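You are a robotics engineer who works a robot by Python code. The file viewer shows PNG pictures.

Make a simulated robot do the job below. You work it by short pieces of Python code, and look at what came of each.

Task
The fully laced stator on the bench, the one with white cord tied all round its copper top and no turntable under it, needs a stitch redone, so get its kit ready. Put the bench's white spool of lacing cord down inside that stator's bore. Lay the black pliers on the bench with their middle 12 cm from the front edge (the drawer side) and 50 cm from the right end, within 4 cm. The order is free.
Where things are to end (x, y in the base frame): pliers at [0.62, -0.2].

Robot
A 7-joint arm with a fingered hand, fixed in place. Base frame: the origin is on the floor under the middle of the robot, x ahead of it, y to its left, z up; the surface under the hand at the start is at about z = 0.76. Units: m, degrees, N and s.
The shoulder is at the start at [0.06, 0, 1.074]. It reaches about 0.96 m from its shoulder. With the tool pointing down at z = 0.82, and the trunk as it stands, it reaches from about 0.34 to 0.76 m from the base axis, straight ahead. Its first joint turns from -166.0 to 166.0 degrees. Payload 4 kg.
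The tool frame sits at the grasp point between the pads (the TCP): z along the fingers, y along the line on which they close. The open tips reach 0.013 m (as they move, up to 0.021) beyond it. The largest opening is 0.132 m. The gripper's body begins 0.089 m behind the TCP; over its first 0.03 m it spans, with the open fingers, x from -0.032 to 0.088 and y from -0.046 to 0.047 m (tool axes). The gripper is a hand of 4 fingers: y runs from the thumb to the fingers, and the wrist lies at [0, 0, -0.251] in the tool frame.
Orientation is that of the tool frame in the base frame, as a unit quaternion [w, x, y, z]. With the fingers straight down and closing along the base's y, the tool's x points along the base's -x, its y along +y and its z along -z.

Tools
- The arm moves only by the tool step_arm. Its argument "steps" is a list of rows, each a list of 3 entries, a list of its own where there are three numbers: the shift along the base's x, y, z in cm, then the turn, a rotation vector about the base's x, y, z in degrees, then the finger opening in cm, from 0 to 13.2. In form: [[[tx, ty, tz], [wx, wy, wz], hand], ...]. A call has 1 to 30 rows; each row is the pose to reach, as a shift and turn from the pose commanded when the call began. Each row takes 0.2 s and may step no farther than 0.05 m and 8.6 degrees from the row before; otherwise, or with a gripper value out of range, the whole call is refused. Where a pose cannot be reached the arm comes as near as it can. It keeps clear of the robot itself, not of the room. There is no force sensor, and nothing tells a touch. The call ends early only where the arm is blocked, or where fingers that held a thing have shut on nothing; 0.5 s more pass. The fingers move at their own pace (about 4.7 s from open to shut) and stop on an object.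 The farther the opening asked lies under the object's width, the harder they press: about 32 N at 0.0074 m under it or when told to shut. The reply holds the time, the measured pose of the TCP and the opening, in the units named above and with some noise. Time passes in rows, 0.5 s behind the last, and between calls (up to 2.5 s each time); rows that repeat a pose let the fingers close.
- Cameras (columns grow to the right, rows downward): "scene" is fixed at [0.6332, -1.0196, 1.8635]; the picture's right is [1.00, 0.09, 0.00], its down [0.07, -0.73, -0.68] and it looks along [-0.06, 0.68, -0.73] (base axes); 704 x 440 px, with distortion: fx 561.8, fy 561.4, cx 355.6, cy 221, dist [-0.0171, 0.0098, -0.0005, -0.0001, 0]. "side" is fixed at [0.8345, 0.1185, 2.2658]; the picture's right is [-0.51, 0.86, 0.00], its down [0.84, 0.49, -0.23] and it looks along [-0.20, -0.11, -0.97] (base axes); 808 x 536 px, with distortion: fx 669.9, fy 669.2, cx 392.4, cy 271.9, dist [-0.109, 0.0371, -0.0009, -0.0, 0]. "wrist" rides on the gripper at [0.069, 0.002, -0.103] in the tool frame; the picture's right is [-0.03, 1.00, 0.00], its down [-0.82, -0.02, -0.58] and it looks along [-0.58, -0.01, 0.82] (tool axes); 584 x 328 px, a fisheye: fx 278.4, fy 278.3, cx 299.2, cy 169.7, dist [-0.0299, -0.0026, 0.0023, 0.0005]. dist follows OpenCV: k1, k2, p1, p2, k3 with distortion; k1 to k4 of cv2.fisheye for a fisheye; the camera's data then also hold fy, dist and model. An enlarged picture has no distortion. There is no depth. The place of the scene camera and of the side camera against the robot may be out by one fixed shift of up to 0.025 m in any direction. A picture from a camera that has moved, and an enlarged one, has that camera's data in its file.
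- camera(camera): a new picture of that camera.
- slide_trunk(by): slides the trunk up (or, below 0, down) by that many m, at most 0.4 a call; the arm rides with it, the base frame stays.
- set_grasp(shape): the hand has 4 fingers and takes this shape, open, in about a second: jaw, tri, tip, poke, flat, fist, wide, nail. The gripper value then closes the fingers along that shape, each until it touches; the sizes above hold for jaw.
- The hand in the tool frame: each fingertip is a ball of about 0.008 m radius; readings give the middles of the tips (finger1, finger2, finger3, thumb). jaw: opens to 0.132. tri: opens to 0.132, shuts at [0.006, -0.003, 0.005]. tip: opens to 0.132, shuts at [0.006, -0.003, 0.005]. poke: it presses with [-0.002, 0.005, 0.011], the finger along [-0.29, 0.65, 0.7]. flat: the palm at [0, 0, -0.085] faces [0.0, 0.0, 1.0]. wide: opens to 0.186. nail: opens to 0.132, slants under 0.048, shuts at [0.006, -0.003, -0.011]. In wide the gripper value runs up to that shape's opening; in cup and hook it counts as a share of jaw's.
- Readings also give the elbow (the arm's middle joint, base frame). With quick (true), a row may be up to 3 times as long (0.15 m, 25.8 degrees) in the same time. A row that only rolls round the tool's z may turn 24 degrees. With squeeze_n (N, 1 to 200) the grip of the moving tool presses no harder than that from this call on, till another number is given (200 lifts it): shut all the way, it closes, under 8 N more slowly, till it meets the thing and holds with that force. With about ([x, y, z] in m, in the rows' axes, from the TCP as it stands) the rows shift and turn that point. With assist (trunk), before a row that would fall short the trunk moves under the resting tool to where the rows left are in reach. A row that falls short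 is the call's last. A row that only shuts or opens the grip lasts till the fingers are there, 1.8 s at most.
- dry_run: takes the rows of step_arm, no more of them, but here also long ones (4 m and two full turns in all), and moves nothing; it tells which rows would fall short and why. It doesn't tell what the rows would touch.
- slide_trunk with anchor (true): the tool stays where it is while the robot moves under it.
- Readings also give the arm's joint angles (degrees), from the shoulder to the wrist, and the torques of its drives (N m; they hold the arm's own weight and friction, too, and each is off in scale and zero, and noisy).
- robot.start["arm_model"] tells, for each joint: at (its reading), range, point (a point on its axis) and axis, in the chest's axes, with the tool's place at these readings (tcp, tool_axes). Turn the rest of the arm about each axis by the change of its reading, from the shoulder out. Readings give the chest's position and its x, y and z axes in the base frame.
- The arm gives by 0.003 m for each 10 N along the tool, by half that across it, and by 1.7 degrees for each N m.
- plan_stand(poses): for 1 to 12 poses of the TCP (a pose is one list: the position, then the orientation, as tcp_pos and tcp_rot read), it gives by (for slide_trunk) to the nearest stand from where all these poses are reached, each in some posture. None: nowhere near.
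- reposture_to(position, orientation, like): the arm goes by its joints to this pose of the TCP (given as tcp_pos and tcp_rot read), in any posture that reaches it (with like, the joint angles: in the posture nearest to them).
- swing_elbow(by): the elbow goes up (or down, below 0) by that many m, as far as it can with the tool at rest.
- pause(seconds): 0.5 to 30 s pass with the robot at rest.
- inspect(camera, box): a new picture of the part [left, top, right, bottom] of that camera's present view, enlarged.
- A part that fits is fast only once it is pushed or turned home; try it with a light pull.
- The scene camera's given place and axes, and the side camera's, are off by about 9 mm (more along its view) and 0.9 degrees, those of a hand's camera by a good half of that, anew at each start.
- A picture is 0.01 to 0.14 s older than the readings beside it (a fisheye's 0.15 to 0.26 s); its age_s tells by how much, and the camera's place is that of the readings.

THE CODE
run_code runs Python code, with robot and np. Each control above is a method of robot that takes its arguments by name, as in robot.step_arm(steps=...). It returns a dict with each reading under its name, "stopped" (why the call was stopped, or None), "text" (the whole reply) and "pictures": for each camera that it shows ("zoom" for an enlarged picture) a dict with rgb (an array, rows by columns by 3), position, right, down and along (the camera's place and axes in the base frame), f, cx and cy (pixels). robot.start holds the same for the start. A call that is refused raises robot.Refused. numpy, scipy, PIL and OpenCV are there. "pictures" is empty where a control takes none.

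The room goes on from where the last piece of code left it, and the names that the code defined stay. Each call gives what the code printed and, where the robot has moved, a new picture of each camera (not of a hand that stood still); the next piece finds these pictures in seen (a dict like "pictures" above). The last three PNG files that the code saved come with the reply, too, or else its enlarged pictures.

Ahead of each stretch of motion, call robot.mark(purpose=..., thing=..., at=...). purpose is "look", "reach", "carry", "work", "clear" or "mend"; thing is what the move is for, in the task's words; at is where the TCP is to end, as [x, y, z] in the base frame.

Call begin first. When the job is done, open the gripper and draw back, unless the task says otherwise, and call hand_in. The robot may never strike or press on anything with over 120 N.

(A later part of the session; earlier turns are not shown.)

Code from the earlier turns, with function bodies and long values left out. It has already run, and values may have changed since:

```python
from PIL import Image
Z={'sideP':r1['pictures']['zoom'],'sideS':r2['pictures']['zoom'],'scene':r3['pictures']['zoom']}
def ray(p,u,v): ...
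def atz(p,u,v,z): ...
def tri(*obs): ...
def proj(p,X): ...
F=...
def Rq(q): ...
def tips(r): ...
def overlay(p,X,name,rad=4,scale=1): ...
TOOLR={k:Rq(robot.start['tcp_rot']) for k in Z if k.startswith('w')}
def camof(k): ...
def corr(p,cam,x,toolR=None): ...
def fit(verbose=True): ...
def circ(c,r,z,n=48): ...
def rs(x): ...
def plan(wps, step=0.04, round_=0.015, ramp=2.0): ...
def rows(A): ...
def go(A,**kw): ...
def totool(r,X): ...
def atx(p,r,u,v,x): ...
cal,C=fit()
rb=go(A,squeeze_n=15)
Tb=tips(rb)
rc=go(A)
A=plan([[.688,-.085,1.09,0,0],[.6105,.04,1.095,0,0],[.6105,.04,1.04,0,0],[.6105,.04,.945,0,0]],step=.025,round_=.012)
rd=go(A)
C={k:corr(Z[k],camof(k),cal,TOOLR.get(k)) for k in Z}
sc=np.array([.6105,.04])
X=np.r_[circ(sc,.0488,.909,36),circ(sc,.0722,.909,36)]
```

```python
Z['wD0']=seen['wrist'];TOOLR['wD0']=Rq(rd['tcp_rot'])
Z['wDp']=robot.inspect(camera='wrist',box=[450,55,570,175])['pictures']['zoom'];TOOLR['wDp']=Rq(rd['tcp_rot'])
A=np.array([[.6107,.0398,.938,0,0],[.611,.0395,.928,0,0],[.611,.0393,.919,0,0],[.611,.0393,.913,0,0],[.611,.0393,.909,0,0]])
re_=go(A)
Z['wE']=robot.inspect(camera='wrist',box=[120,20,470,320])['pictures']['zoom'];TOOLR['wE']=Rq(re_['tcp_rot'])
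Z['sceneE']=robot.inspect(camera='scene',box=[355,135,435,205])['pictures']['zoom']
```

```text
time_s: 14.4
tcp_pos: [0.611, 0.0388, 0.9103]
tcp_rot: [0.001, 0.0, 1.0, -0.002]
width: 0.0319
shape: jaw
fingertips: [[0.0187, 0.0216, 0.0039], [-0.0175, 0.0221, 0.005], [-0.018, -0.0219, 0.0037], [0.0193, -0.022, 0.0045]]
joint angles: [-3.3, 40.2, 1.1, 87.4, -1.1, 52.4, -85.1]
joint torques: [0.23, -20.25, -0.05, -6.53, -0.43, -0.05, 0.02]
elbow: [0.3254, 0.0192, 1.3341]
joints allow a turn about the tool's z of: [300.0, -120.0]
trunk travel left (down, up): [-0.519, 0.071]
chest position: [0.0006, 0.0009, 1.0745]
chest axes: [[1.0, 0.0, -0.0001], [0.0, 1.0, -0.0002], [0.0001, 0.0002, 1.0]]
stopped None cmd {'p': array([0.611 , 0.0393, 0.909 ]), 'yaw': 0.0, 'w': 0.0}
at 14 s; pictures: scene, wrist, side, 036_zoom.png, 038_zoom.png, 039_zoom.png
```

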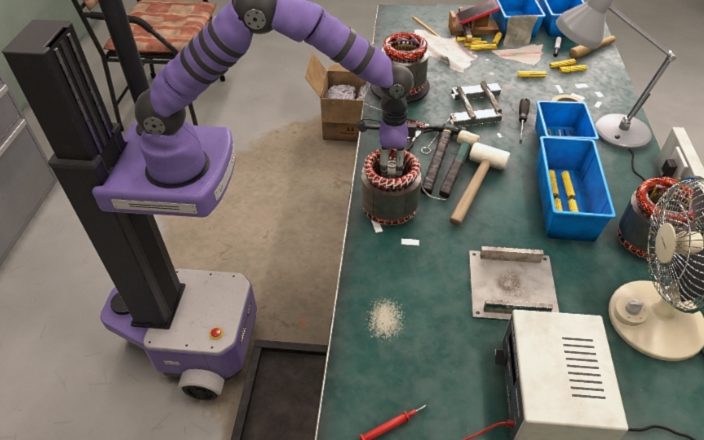

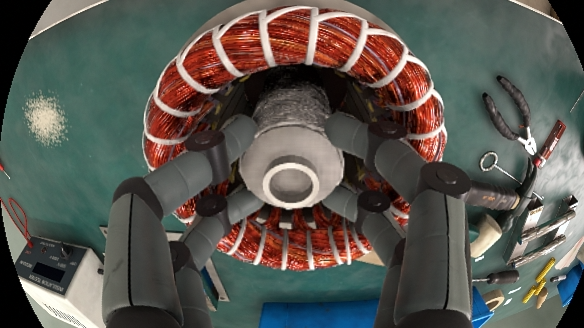

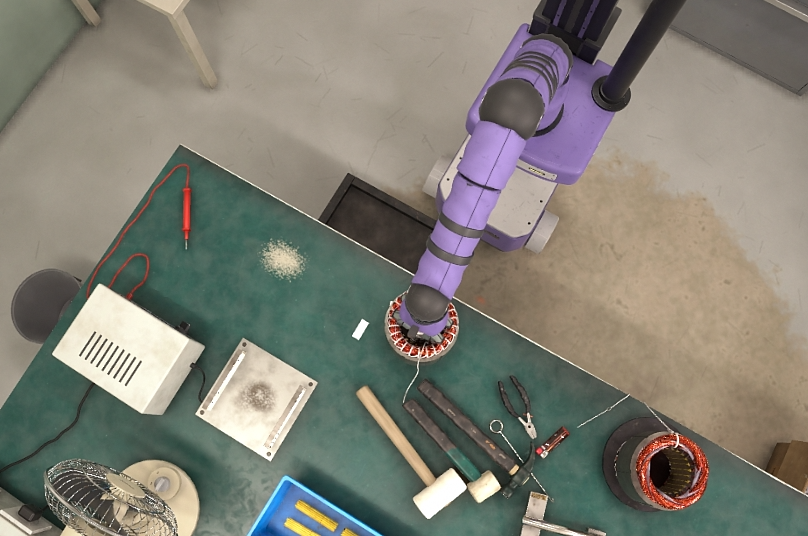

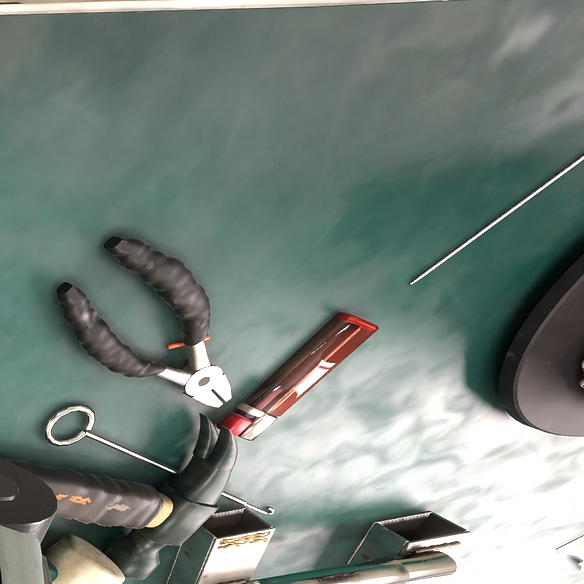

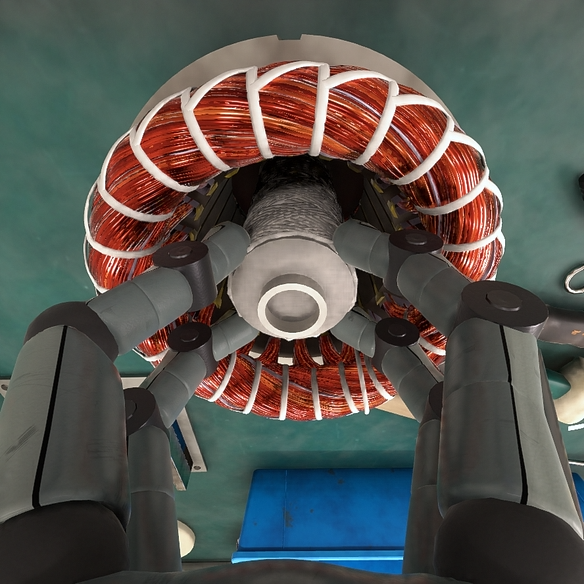

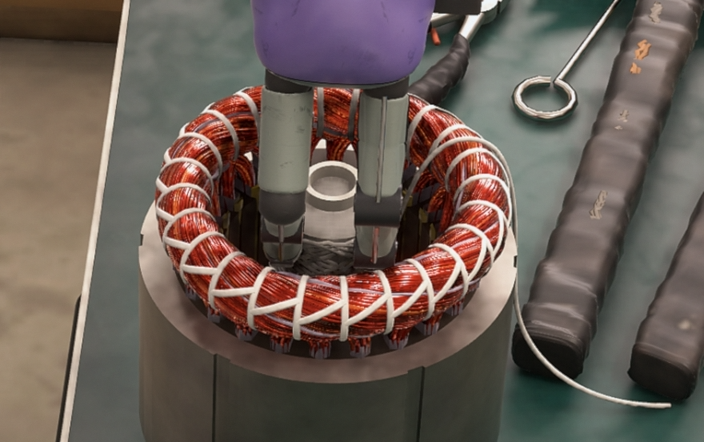

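```python
robot.mark(purpose='clear',thing='white spool of lacing cord',at=[.611,.039,.97])
A=np.array([[.611,.039,.910,0,3.5],[.611,.039,.911,0,3.9],[.611,.039,.914,0,4.2],[.611,.039,.919,0,4.5]])
rf=go(A)
Z['wF']=robot.inspect(camera='wrist',box=[120,20,470,320])['pictures']['zoom'];TOOLR['wF']=Rq(rf['tcp_rot'])
Z['sceneF']=robot.inspect(camera='scene',box=[355,135,435,205])['pictures']['zoom']
```

```text
time_s: 15.7
tcp_pos: [0.6101, 0.0377, 0.9195]
tcp_rot: [0.0, 0.0, 1.0, 0.0]
width: 0.0466
shape: jaw
fingertips: [[0.0173, 0.0312, 0.0045], [-0.0178, 0.0314, 0.0043], [-0.0177, -0.031, 0.0051], [0.0187, -0.0307, 0.0048]]
joint angles: [-3.1, 39.4, 1.3, 87.1, -1.0, 53.5, -85.3]
joint torques: [-0.17, -19.87, 1.25, -7.0, -0.04, 0.23, -0.08]
elbow: [0.3235, 0.0151, 1.3358]
joints allow a turn about the tool's z of: [300.0, -120.0]
trunk travel left (down, up): [-0.519, 0.071]
chest position: [0.0008, 0.0008, 1.0745]
chest axes: [[1.0, 0.0, -0.0002], [0.0, 1.0, -0.0001], [0.0002, 0.0001, 1.0]]
stopped None cmd {'p': array([0.611, 0.039, 0.919]), 'yaw': 0.0, 'w': 4.5}
at 16 s; pictures: scene, wrist, side, 042_zoom.png, 043_zoom.png
```

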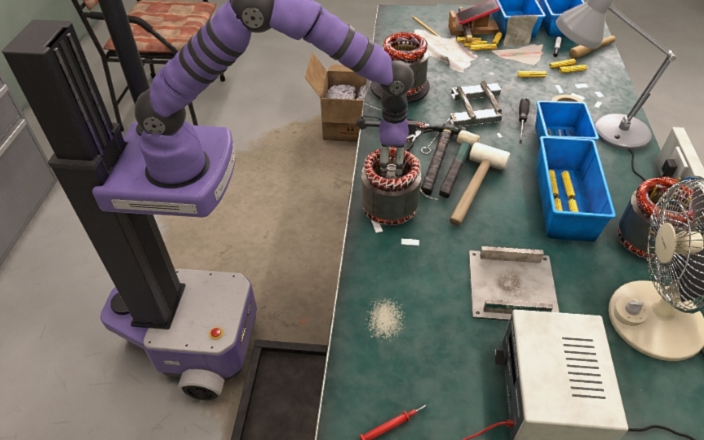

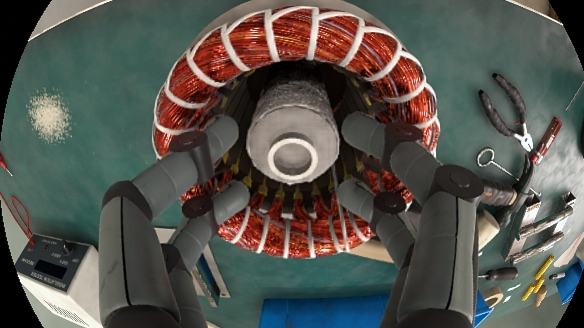

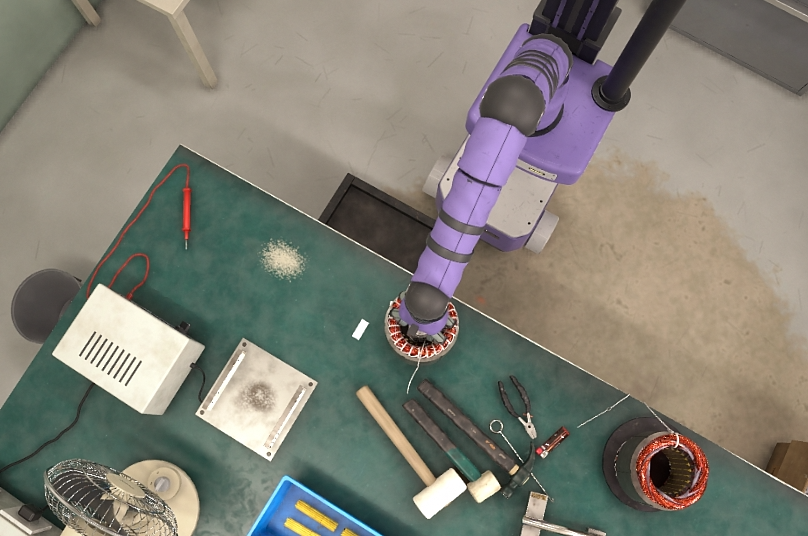

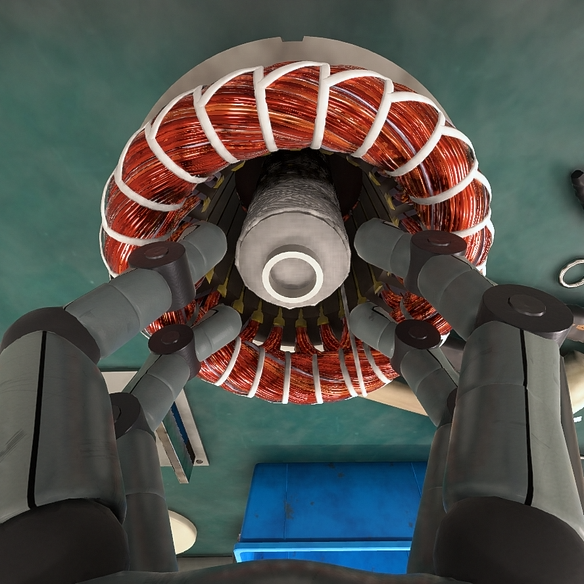

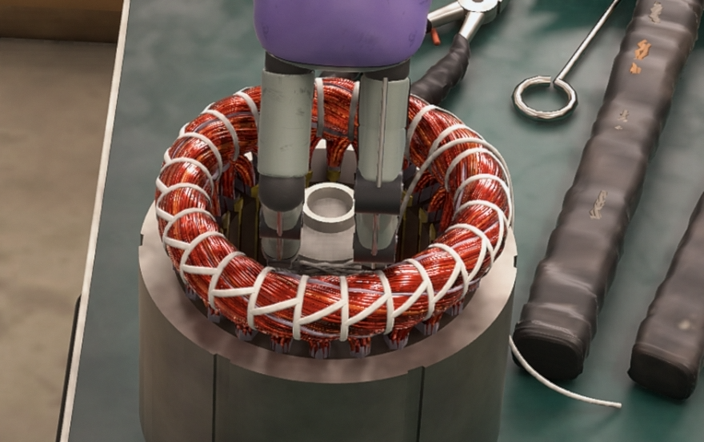

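```python
F['pivot']=[('sidePl',449,393),('scenePl',351,175),('wDp',205,381)]
F['ring'].append(('wDp',70,425));F['needle'].append(('wDp',411,284))
F['h1']=[('sidePl',246,85),('wDp',64,288),('wP',96,301)]
F['h2']=[('sidePl',322,51),('wDp',112,242),('wP',124,271)]
cal,C=fit();H=cal[21]
zz=H+.007
pe=(atz(C['sidePl'],246,85,zz)+atz(C['sidePl'],322,51,zz))/2;pt=atz(C['sidePl'],487,470,H+.012)
ax=(pt-pe)[:2];L=np.linalg.norm(ax);ax/=L;nx=np.array([-ax[1],ax[0]])
print(pe,pt,L,np.degrees(np.arctan2(ax[1],ax[0])))
def loc(X): return np.array([(X[:2]-pe[:2])@ax,(X[:2]-pe[:2])@nx])
for uv in [(237,92),(245,145),(258,195),(274,238),(299,280),(330,314),(368,334)]: print('h1 outer',loc(atz(C['sidePl'],*uv,zz)))
for uv in [(333,47),(370,86),(408,128),(430,172),(450,215),(456,260),(447,297)]: print('h2 outer',loc(atz(C['sidePl'],*uv,zz)))
for uv in [(303,190),(325,240),(385,175),(408,225)]: print('inner',loc(atz(C['sidePl'],*uv,zz)))
for n,uv in dict(ring=(229,388),ringedge=(270,370),pivot=(449,393),hammer=(60,352)).items(): print(n,loc(atz(C['sidePl'],*uv,zz)))
```

```text
cost 19.634975150716837 216
scene [ 0.0007 -0.0037  0.0054] [-0.07  0.28  0.05] side [-0.0041 -0.0009 -0.0041] [-0.44 -0.15 -0.36] wrist [ 0.0019  0.0036 -0.0028] [-0.19  0.2  -0.14] shift [-0.012  -0.0161  0.0047] h 0.7597603329831675
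l1 [ 0.6487 -0.0901  0.7598] [0.0008 0.0008 0.0014]
l2 [ 0.6487 -0.072   0.7599] [0.0008 0.0008 0.0014]
l3 [ 0.6937 -0.0723  0.7604] [0.0008 0.0008 0.0014]
l4 [ 0.6935 -0.0906  0.7613] [0.0008 0.0008 0.0014]
sptop [ 0.7203 -0.1409  0.912 ] [0.0007 0.0006 0.0011]
ring [0.7084 0.2883 0.7622] [0.0011 0.0012 0.0014]
needle [0.6214 0.4466 0.7603] [0.0012 0.0017 0.0014]
hole [ 0.8335 -0.1136  0.7674] [0.001  0.0007 0.0015]
probe [ 0.7155 -0.5288  0.7722] [0.001  0.0012 0.0016]
corner [ 0.4984 -0.7001  0.7605] [0.0013 0.002  0.0015]
eye [0.5507 0.4912 0.7598] [0.0013 0.0019 0.0015]
flange [ 0.7202 -0.1408  0.9016] [0.0007 0.0006 0.0012]
pivot [0.6741 0.3511 0.7705] [0.0011 0.0015 0.0015]
h1 [0.6175 0.2464 0.7651] [0.001  0.0013 0.0018]
h2 [0.5947 0.2629 0.7644] [0.001  0.0014 0.0018]
[0.6062 0.2545 0.7668] [0.6898 0.3732 0.7718] 0.145173454001075 54.86541270865493
h1 outer [ 0.0005 -0.018 ]
h1 outer [ 0.0174 -0.0236]
h1 outer [ 0.034  -0.0272]
h1 outer [ 0.0488 -0.0287]
h1 outer [ 0.0646 -0.0274]
h1 outer [ 0.0789 -0.0231]
h1 outer [ 0.09   -0.0146]
h2 outer [0.0007 0.0182]
h2 outer [0.0176 0.0236]
h2 outer [0.0354 0.0287]
h2 outer [0.0515 0.0287]
h2 outer [0.0669 0.0282]
h2 outer [0.0809 0.0232]
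h2 outer [0.0904 0.0148]
inner [ 0.0388 -0.0127]
inner [ 0.0566 -0.0135]
inner [0.046  0.0145]
inner [0.0639 0.0139]
ring [ 0.0862 -0.0646]
ringedge [ 0.0867 -0.0496]
pivot [0.1184 0.001 ]
hammer [ 0.0521 -0.1103]
at 16 s; pictures: none, as the robot has not moved
```

```python
g=pe[:2]+ax*.055;print(g)
robot.mark(purpose='reach',thing='black pliers',at=[float(g[0]),float(g[1]),.773])
A=plan([[.611,.039,.945,0,4.5],[.611,.045,.985,0,4.8],[.622,.17,.965,28,6.6],[g[0],g[1]-.005,.88,54.9,7.2],[g[0],g[1],.812,54.9,7.2]],step=.04,round_=.018)
print(A)
rg=go(A)
Tg=tips(rg);print(Tg)
Z['wG']=robot.inspect(camera='wrist',box=[160,20,430,270])['pictures']['zoom'];TOOLR['wG']=Rq(rg['tcp_rot'])
Z['sceneG']=robot.inspect(camera='scene',box=[365,90,460,170])['pictures']['zoom']
Z['sideG']=robot.inspect(camera='side',box=[370,275,480,400])['pictures']['zoom']
C={k:corr(Z[k],camof(k),cal,TOOLR.get(k)) for k in Z}
Tl=Tg.copy();Tl[:,2]=.768
X=np.r_[Tl,[[.6741,.3511,.7705],[0.6175,0.2464,0.7651],[0.5947,0.2629,0.7644]]]
overlay(C['wG'],X,'a.png',4,2);overlay(C['sceneG'],np.r_[X,Tg],'b.png',3,1);Image.fromarray(Z['sideG']['rgb']).save('c.png')
```

```text
[0.6379 0.2994]
[[ 0.611   0.0393  0.9289  0.0007  4.5124]
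 [ 0.611   0.0417  0.9578  0.1009  4.6207]
 [ 0.6121  0.0574  0.9804  2.8644  4.9653]
 [ 0.6149  0.0888  0.978   9.8124  5.4307]
 [ 0.6178  0.1219  0.9727 17.234   5.9079]
 [ 0.6207  0.1551  0.9667 24.6421  6.3727]
 [ 0.6243  0.1879  0.9524 31.8535  6.6781]
 [ 0.6284  0.2204  0.9306 38.8915  6.8429]
 [ 0.6326  0.2529  0.9084 45.9174  6.9996]
 [ 0.6364  0.2832  0.8849 52.4175  7.1446]
 [ 0.6378  0.2962  0.8513 54.8236  7.1983]
 [ 0.6379  0.2987  0.8219 54.8996  7.2   ]
 [ 0.6379  0.2994  0.812  54.9     7.2   ]]
time_s: 18.7
tcp_pos: [0.6381, 0.3, 0.8123]
tcp_rot: [0.0, -0.459, 0.888, 0.001]
width: 0.0711
shape: jaw
fingertips: [[0.0176, 0.0434, 0.005], [-0.017, 0.0436, 0.0062], [-0.0182, -0.0437, 0.0058], [0.0182, -0.0429, 0.0059]]
joint angles: [-21.5, 64.4, 13.0, 57.6, -13.5, 59.2, -110.5]
joint torques: [-0.06, -25.56, 2.48, -6.76, -0.1, 0.02, -0.04]
elbow: [0.3856, 0.1363, 1.1994]
joints allow a turn about the tool's z of: [310.0, -70.0]
trunk travel left (down, up): [-0.519, 0.071]
chest position: [0.0008, 0.0008, 1.074]
chest axes: [[1.0, 0.0, -0.0003], [0.0, 1.0, -0.0001], [0.0003, 0.0001, 1.0]]
stopped None cmd {'p': array([0.6379, 0.2994, 0.812 ]), 'yaw': 54.9, 'w': 7.2}
[[0.5925 0.3107 0.8074]
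 [0.6124 0.3391 0.8062]
 [0.6843 0.2896 0.8064]
 [0.6626 0.2604 0.8063]]
at 19 s; pictures: scene, wrist, side, a.png, b.png, c.png
```

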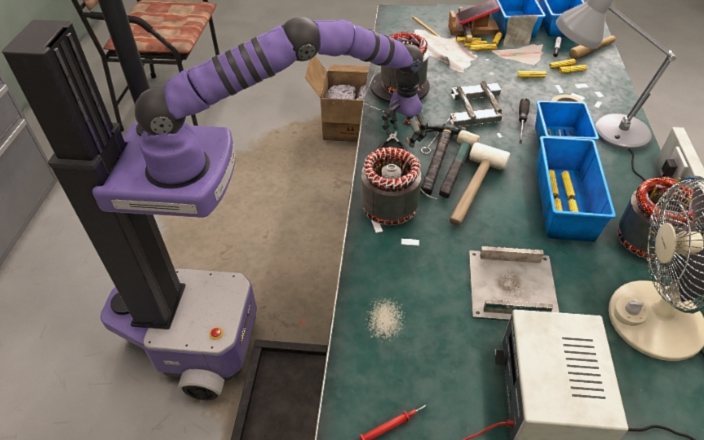

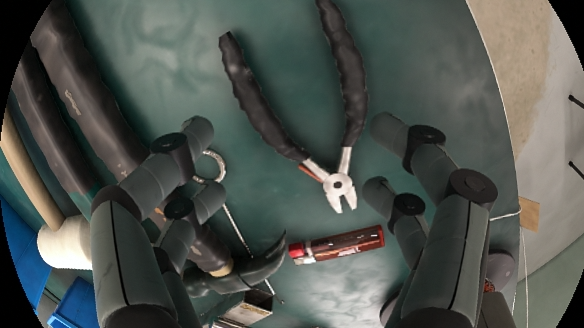

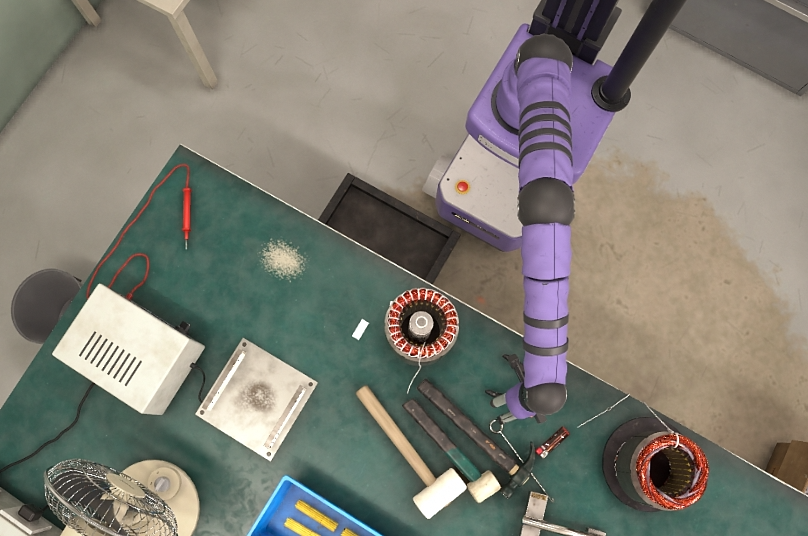

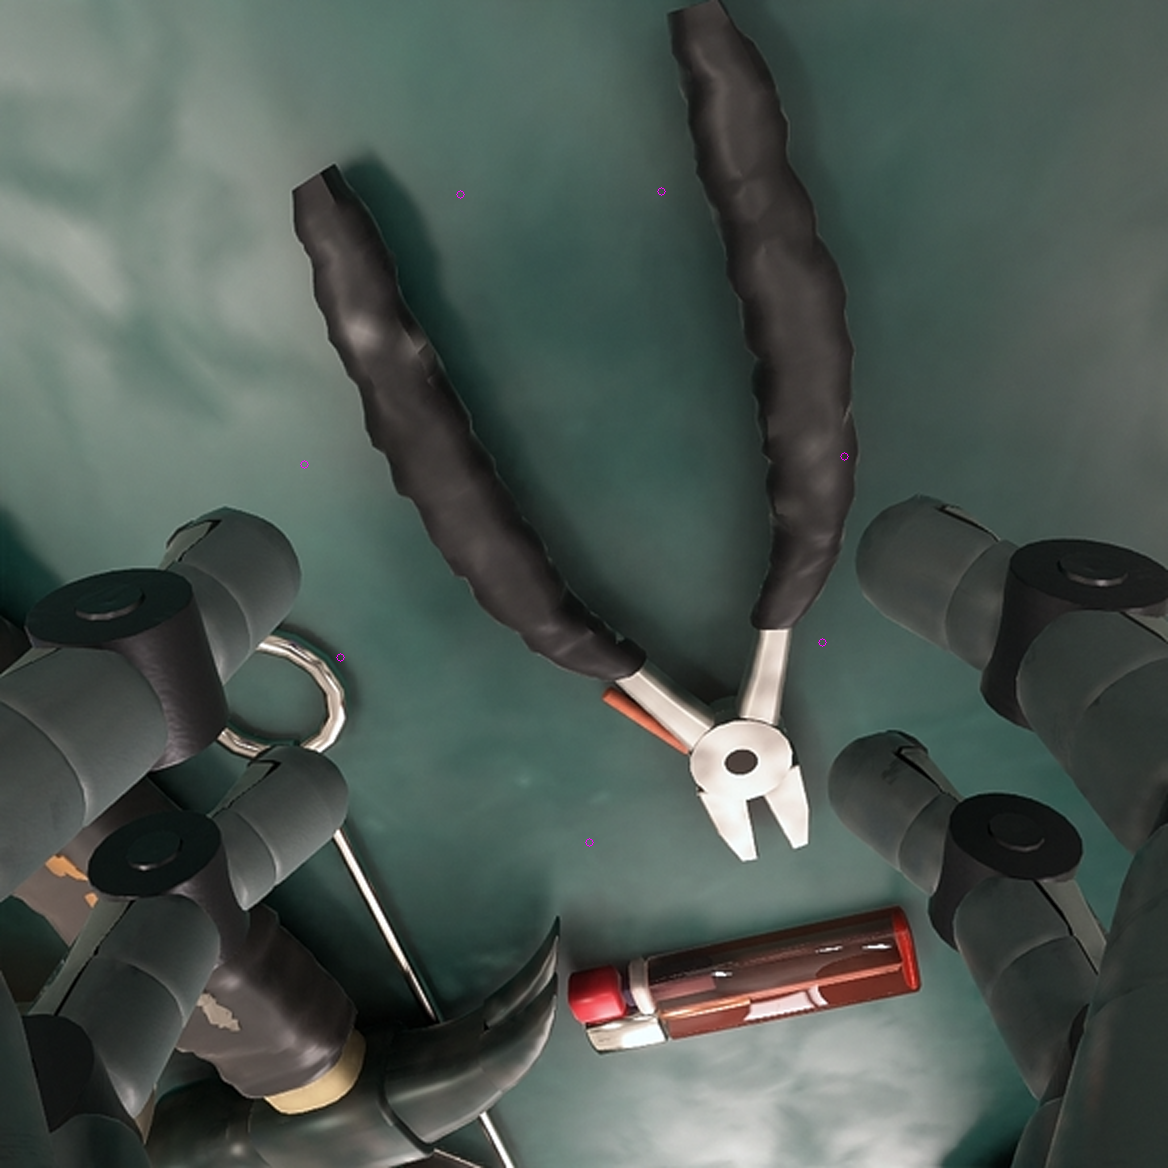

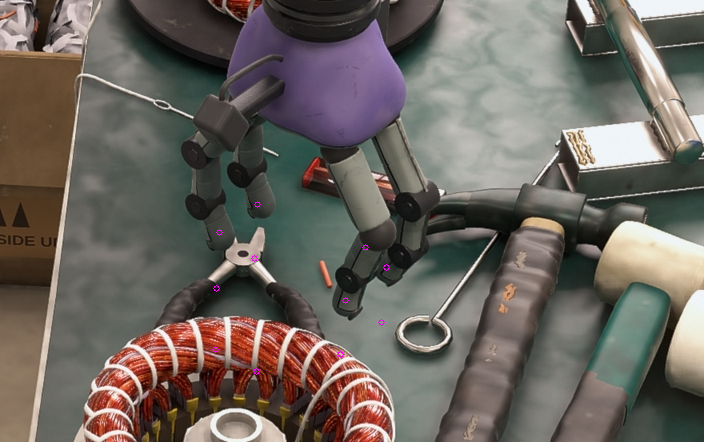

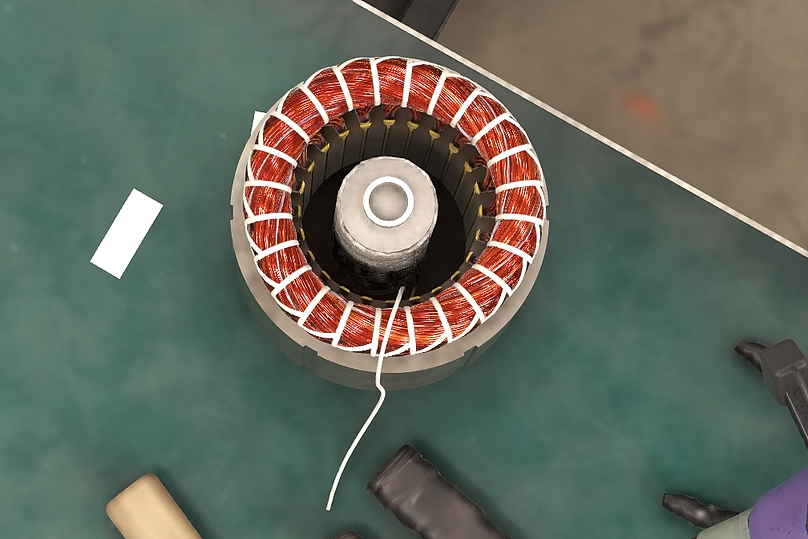

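```python
Z['wG2']=robot.inspect(camera='wrist',box=[180,0,410,240])['pictures']['zoom'];TOOLR['wG2']=Rq(rg['tcp_rot'])
Z['sceneG2']=robot.inspect(camera='scene',box=[370,115,430,160])['pictures']['zoom']
Z['sideG2']=robot.inspect(camera='side',box=[470,335,590,470])['pictures']['zoom']
C={k:corr(Z[k],camof(k),cal,TOOLR.get(k)) for k in Z}
h=lambda u,v:((u+.5)/2-.5,(v+.5)/2-.5)
print('pivot',tri((C['wG'],*h(741,761)),(C['sceneG'],244,253)))
print('h1',tri((C['wG'],*h(313,181)),(C['sideG'],664,501)))
print('h2',tri((C['wG'],*h(695,10)),(C['sideG'],739,345)))
```

```text
pivot (array([0.6159, 0.3165, 0.8018]), [0.0134, 0.0134])
h1 (array([0.6469, 0.2324, 0.7182]), [0.0026, 0.0026])
h2 (array([0.5778, 0.2343, 0.8208]), [0.0135, 0.0135])
at 19 s; pictures: 050_zoom.png, 051_zoom.png, 052_zoom.png
```

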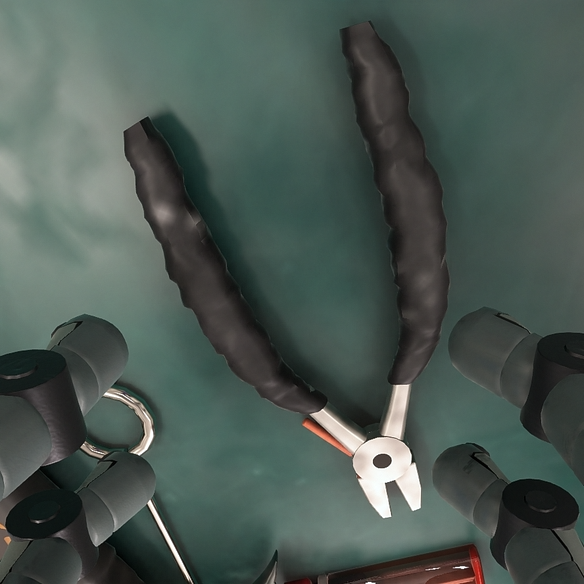

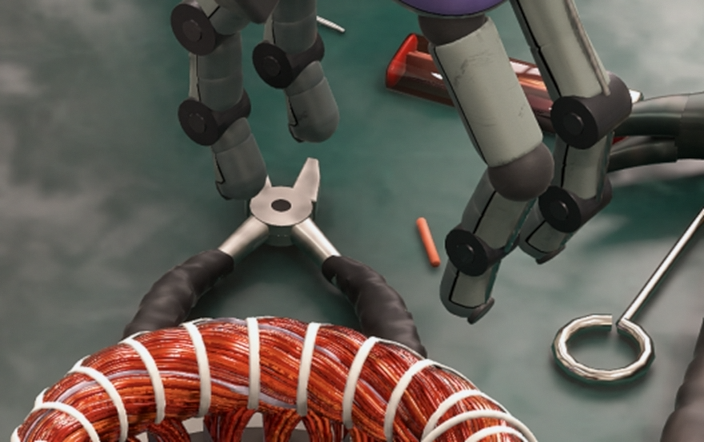

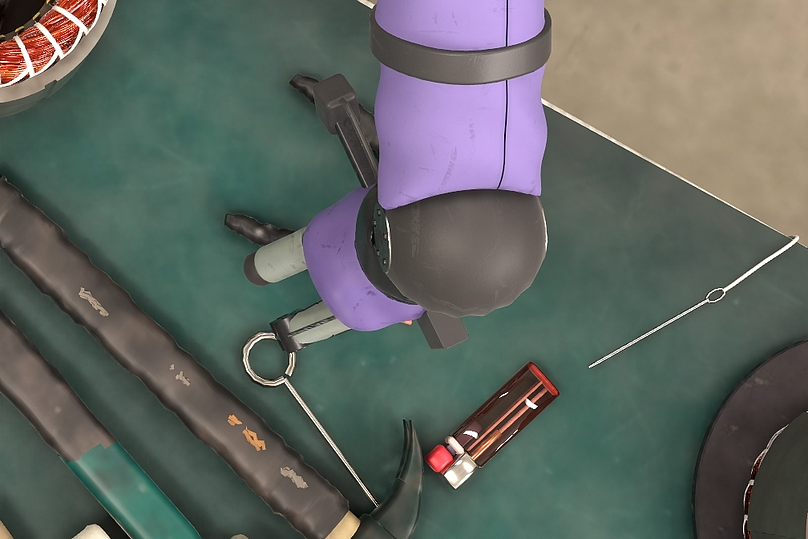

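```python
for c in ('wrist','scene','side'):
    r=robot.camera(camera=c);p=r['pictures'][c];print(c,p['age_s']);Image.fromarray(p['rgb']).save(c+'.png')
print(Z['wG2']['age_s'],Z['sceneG2']['age_s'],Z['sideG2']['age_s'])
```

```text
wrist 0.173
scene 0.107
side 0.083
0.173 0.107 0.083
at 19 s; pictures: wrist.png, scene.png, side.png
```

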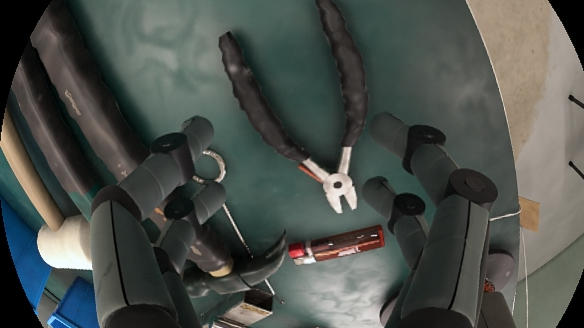

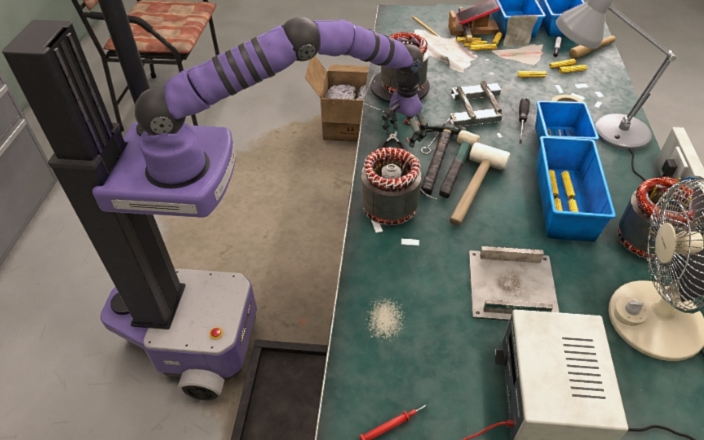

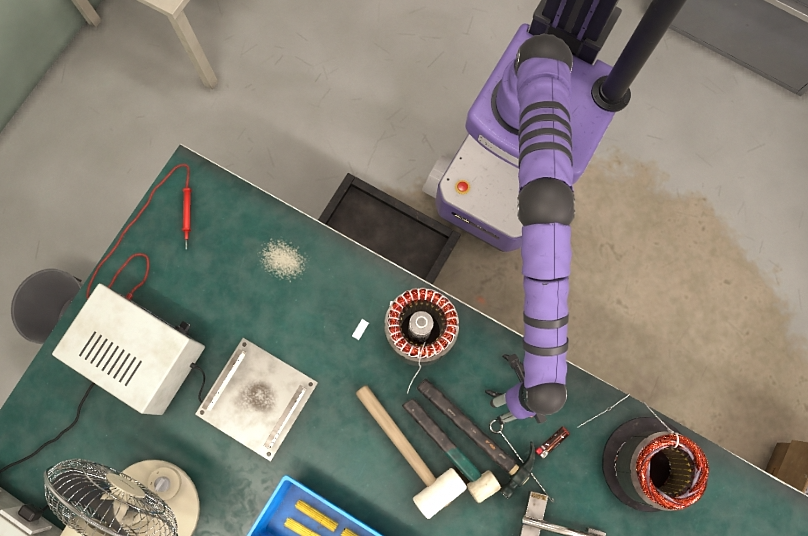

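```python
rh=robot.pause(seconds=1.0);print(rh['text'])
Z['wH']=robot.inspect(camera='wrist',box=[180,0,450,240])['pictures']['zoom'];TOOLR['wH']=Rq(rh['tcp_rot'])
Z['sceneH2']=robot.inspect(camera='scene',box=[360,115,430,160])['pictures']['zoom']
Z['sideH2']=robot.inspect(camera='side',box=[470,335,590,470])['pictures']['zoom']
```

```text
time_s: 19.7
tcp_pos: [0.6373, 0.2989, 0.8124]
tcp_rot: [0.001, -0.459, 0.888, 0.001]
width: 0.0711
shape: jaw
fingertips: [[0.0176, 0.0434, 0.005], [-0.017, 0.0436, 0.0062], [-0.0182, -0.0437, 0.0058], [0.0182, -0.0429, 0.0059]]
joint angles: [-21.4, 64.3, 13.0, 57.7, -13.5, 59.1, -110.6]
joint torques: [-0.43, -24.76, 2.33, -7.01, -0.06, 0.07, -0.03]
elbow: [0.3827, 0.1356, 1.2024]
trunk travel left (down, up): [-0.519, 0.071]
chest position: [0.0007, 0.0008, 1.0739]
chest axes: [[1.0, 0.0, -0.0002], [0.0, 1.0, -0.0001], [0.0002, 0.0001, 1.0]]
at 20 s; pictures: scene, wrist, side, 057_zoom.png, 058_zoom.png, 059_zoom.png
```

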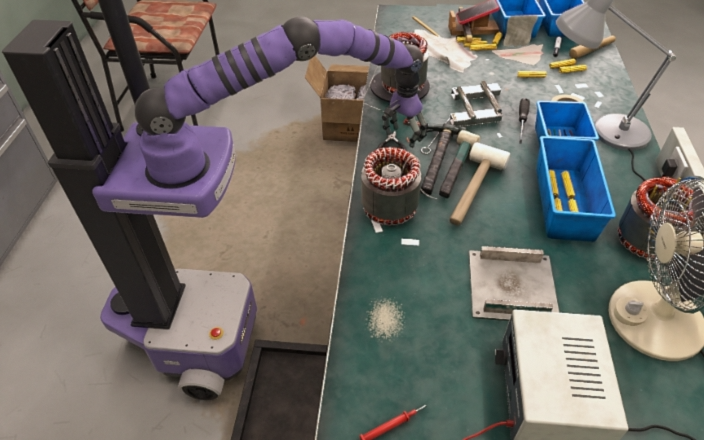

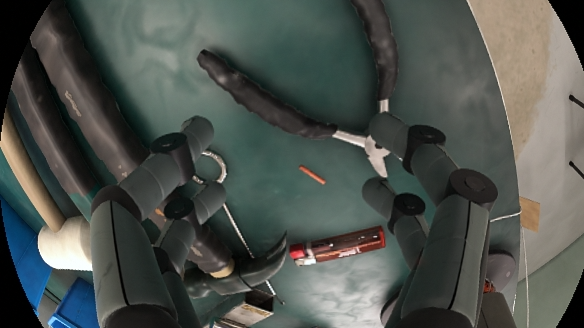

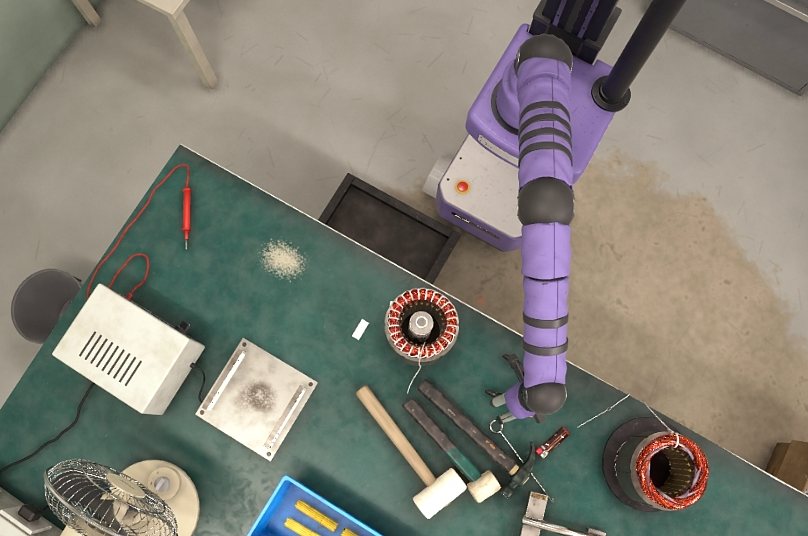

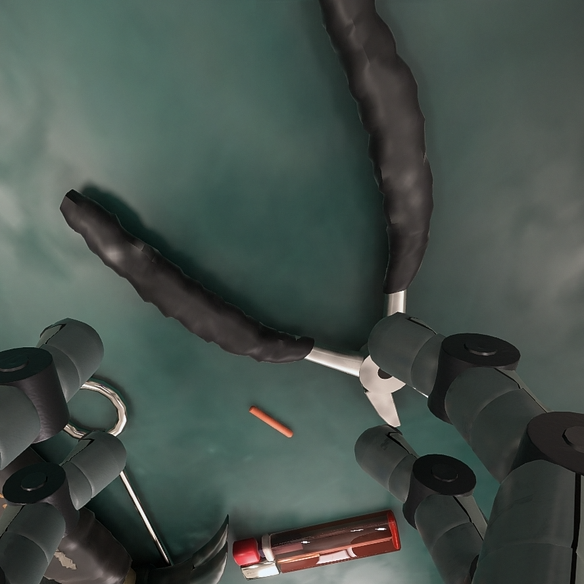

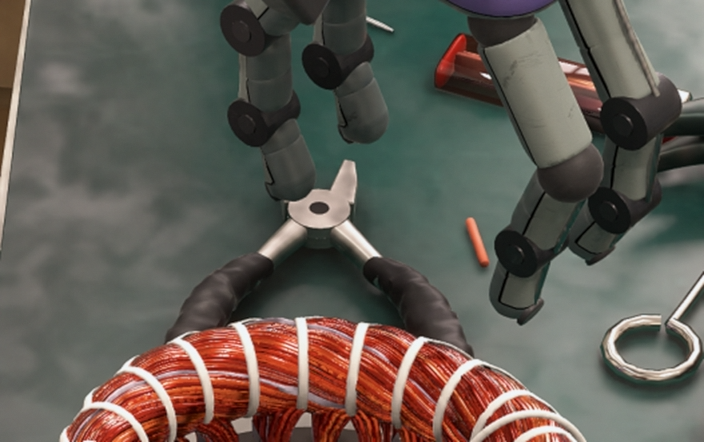

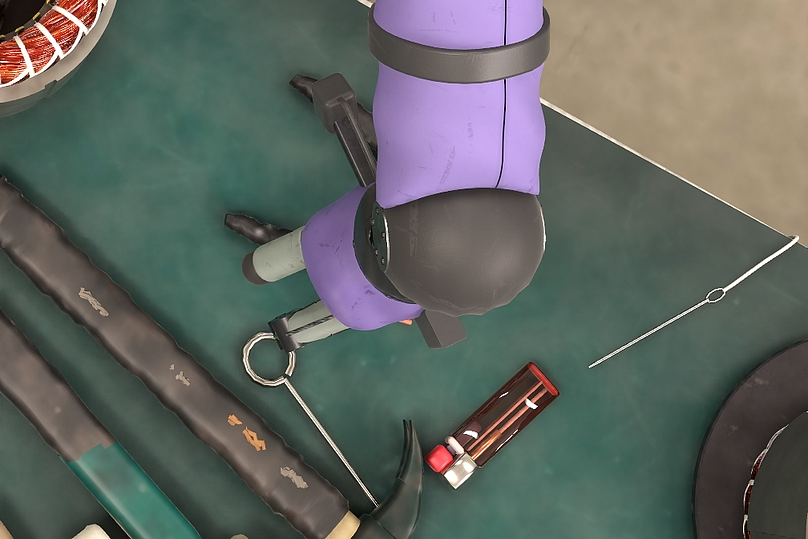

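```python
C={k:corr(Z[k],camof(k),cal,TOOLR.get(k)) for k in Z}
pv=tri((C['wH'],385,372),(C['sceneH2'],319,208));print('pivot',pv);pv=pv[0]
print('h1',tri((C['wH'],67,198),(C['sideH2'],225,219)))
h1=atz(C['sideH2'],225,219,.765);h2=atz(C['sideH2'],292,78,.765);print(h1,h2)
pe=(h1+h2)/2;ax=(pv-pe)[:2];print(np.linalg.norm(ax));ax/=np.linalg.norm(ax);nx=np.array([-ax[1],ax[0]]);print(np.degrees(np.arctan2(ax[1],ax[0])))
def loc(X): return np.array([(X[:2]-pv[:2])@ax,(X[:2]-pv[:2])@nx])
for uv in [(61,208),(100,258),(143,298),(190,332),(240,355),(275,363),(305,358)]: print('h1 outer',loc(atz(C['wH'],*uv,.767)))
for uv in [(375,2),(400,50),(420,100),(430,160),(432,215),(420,262),(407,290)]: print('h2 outer',loc(atz(C['wH'],*uv,.767)))
print('jaw',loc(atz(C['wH'],397,426,.77)),'ring',loc(np.array([.7084,.2883])),'lighter',loc(atz(C['sideH2'],530,364,.768)))
```

```text
pivot (array([0.6013, 0.3432, 0.766 ]), [0.0011, 0.0011])
h1 (array([0.6519, 0.23  , 0.7608]), [0.0003, 0.0003])
[0.6524 0.23   0.765 ] [0.5625 0.2255 0.765 ]
0.11560412381284482
93.06713214318275
h1 outer [-0.1149 -0.0456]
h1 outer [-0.0975 -0.0483]
h1 outer [-0.0794 -0.0476]
h1 outer [-0.06  -0.044]
h1 outer [-0.0416 -0.0363]
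h1 outer [-0.0307 -0.0284]
h1 outer [-0.0252 -0.0186]
h2 outer [-0.0947  0.0524]
h2 outer [-0.0825  0.0526]
h2 outer [-0.0696  0.0515]
h2 outer [-0.0547  0.047 ]
h2 outer [-0.0406  0.0406]
h2 outer [-0.03    0.0309]
h2 outer [-0.0242  0.0231]
jaw [ 0.0222 -0.0075] ring [-0.0606 -0.104 ] lighter [ 0.0703 -0.0406]
at 20 s; pictures: none, as the robot has not moved
```

```python
pv1=atz(C['sceneH2'],319,208,.7705);pv2=atz(C['wH'],385,372,.7705);print(pv1,pv2)
pv=(pv1+pv2)/2
ax=(pv-pe)[:2];ax/=np.linalg.norm(ax);nx=np.array([-ax[1],ax[0]]);yaw=float(np.degrees(np.arctan2(ax[1],ax[0])))
g=pv[:2]-ax*.059+nx*.001;print(g,yaw)
robot.mark(purpose='reach',thing='black pliers',at=[float(g[0]),float(g[1]),.773])
A=plan([[g[0],g[1],.797,yaw,12.0]],ramp=2.5)
ri=go(A)
Ti=tips(ri);print(Ti)
Z['wI']=robot.inspect(camera='wrist',box=[130,0,460,250])['pictures']['zoom'];TOOLR['wI']=Rq(ri['tcp_rot'])
Z['sceneI']=robot.inspect(camera='scene',box=[355,105,435,165])['pictures']['zoom']
C={k:corr(Z[k],camof(k),cal,TOOLR.get(k)) for k in Z}
Tl=Ti.copy();Tl[:,2]=.768
X=np.r_[Tl,[pv,h1,h2]]
overlay(C['wI'],X,'a.png',4,2);overlay(C['sceneI'],np.r_[X,Ti],'b.png',3,1)
```

```text
[0.6025 0.3379 0.7705] [0.5999 0.3399 0.7705]
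[0.6035 0.2799] 93.23502635017702
time_s: 21.8
tcp_pos: [0.6026, 0.2786, 0.7967]
tcp_rot: [-0.001, 0.727, -0.687, -0.001]
width: 0.1155
shape: jaw
fingertips: [[0.0185, 0.0681, 0.0052], [-0.0186, 0.0688, 0.0054], [-0.0177, -0.0677, 0.005], [0.0193, -0.0682, 0.0049]]
joint angles: [-16.6, 60.1, 19.1, 72.0, -21.3, 51.2, -143.2]
joint torques: [-0.09, -23.61, 2.86, -6.71, 0.0, 0.1, 0.01]
elbow: [0.3821, 0.1096, 1.2291]
joints allow a turn about the tool's z of: [360.0, -40.0]
trunk travel left (down, up): [-0.519, 0.071]
chest position: [0.0007, 0.0008, 1.0743]
chest axes: [[1.0, 0.0, -0.0002], [0.0, 1.0, -0.0001], [0.0002, 0.0001, 1.0]]
stopped None cmd {'p': array([0.6035, 0.2799, 0.797 ]), 'yaw': 93.23502635017702, 'w': 12.0}
[[0.5357 0.2563 0.7914]
 [0.5329 0.2933 0.7913]
 [0.6692 0.3001 0.7918]
 [0.6718 0.2632 0.7918]]
at 22 s; pictures: scene, wrist, side, a.png, b.png
```

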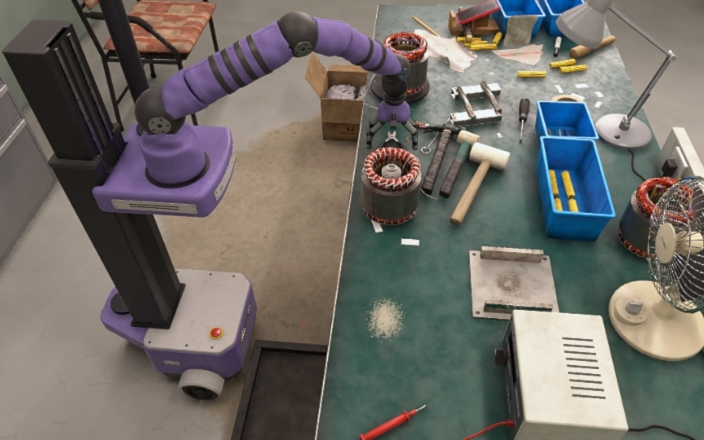

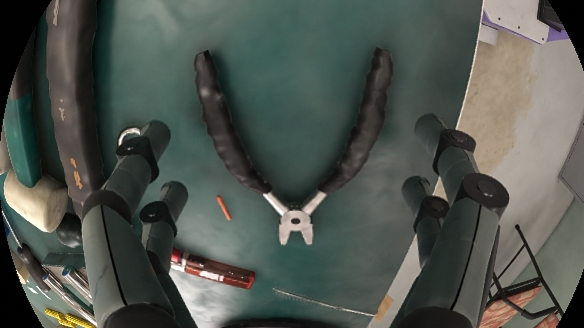

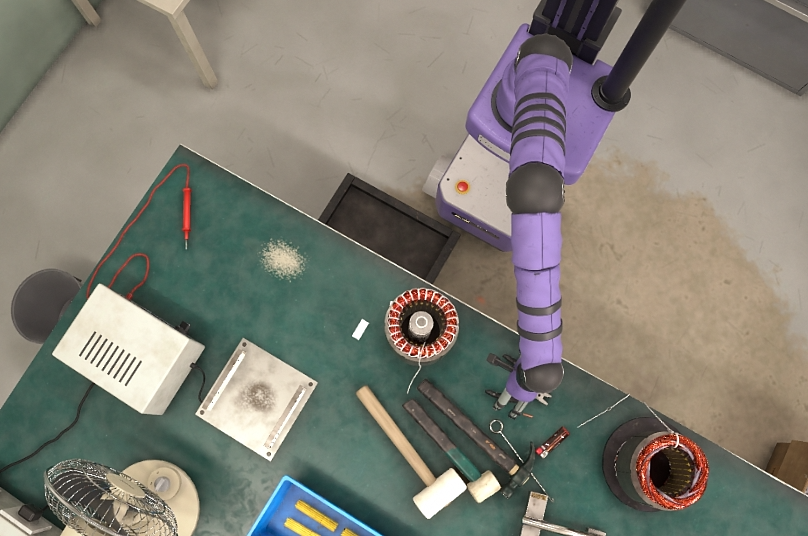

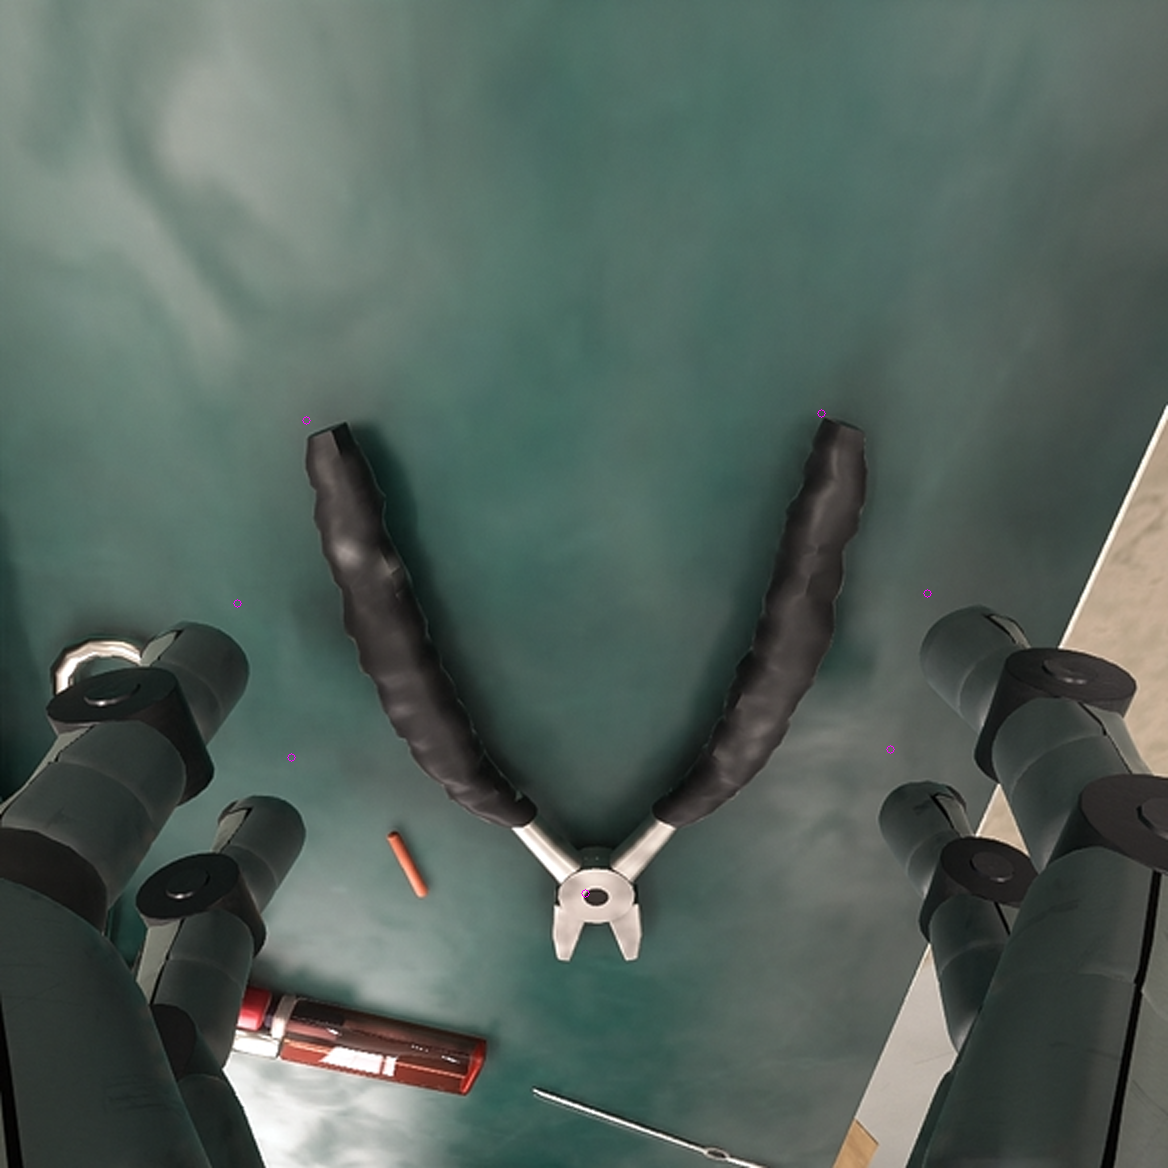

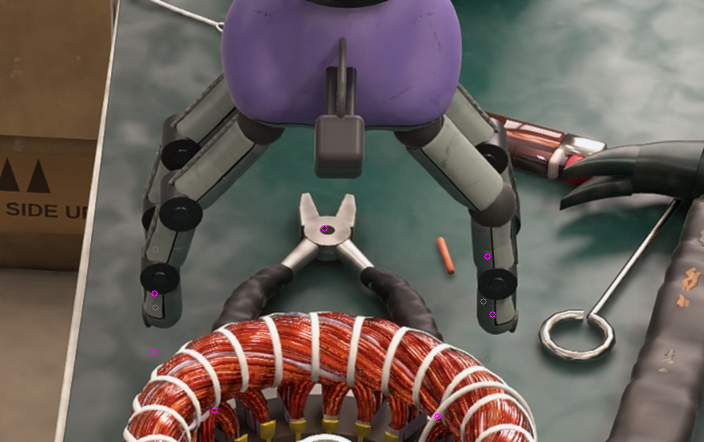

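```python
gx,gy=.6028,.2800
A=np.array([[gx,gy,.789,yaw,12],[gx,gy,.778,yaw,11.8],[gx,gy,.774,yaw,11.4],[gx,gy,.774,yaw,0]])
rj=go(A,squeeze_n=20)
Tj=tips(rj);print(Tj)
Z['wJ']=robot.inspect(camera='wrist',box=[150,30,440,290])['pictures']['zoom'];TOOLR['wJ']=Rq(rj['tcp_rot'])
Z['sceneJ']=robot.inspect(camera='scene',box=[355,105,435,165])['pictures']['zoom']
```

```text
time_s: 25.4
tcp_pos: [0.6025, 0.2799, 0.7753]
tcp_rot: [-0.002, 0.727, -0.687, -0.001]
width: 0.0502
shape: jaw
fingertips: [[0.0178, 0.0321, 0.0046], [-0.0184, 0.0302, 0.004], [-0.0183, -0.0306, 0.0036], [0.0188, -0.0322, 0.0039]]
joint angles: [-16.9, 62.4, 18.8, 71.6, -21.9, 49.4, -142.8]
joint torques: [0.78, -22.96, 2.4, -5.89, -0.29, -0.07, 0.02]
elbow: [0.3851, 0.111, 1.2128]
joints allow a turn about the tool's z of: [360.0, -40.0]
trunk travel left (down, up): [-0.519, 0.071]
chest position: [0.0006, 0.0008, 1.0743]
chest axes: [[1.0, 0.0, 0.0], [0.0, 1.0, -0.0001], [0.0, 0.0001, 1.0]]
stopped None cmd {'p': array([0.6028, 0.28  , 0.774 ]), 'yaw': 93.23502635017702, 'w': 0.0}
[[0.5715 0.2603 0.7706]
 [0.5713 0.2966 0.7713]
 [0.632  0.2999 0.7718]
 [0.6357 0.263  0.7714]]
at 25 s; pictures: scene, wrist, side, 066_zoom.png, 067_zoom.png
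```

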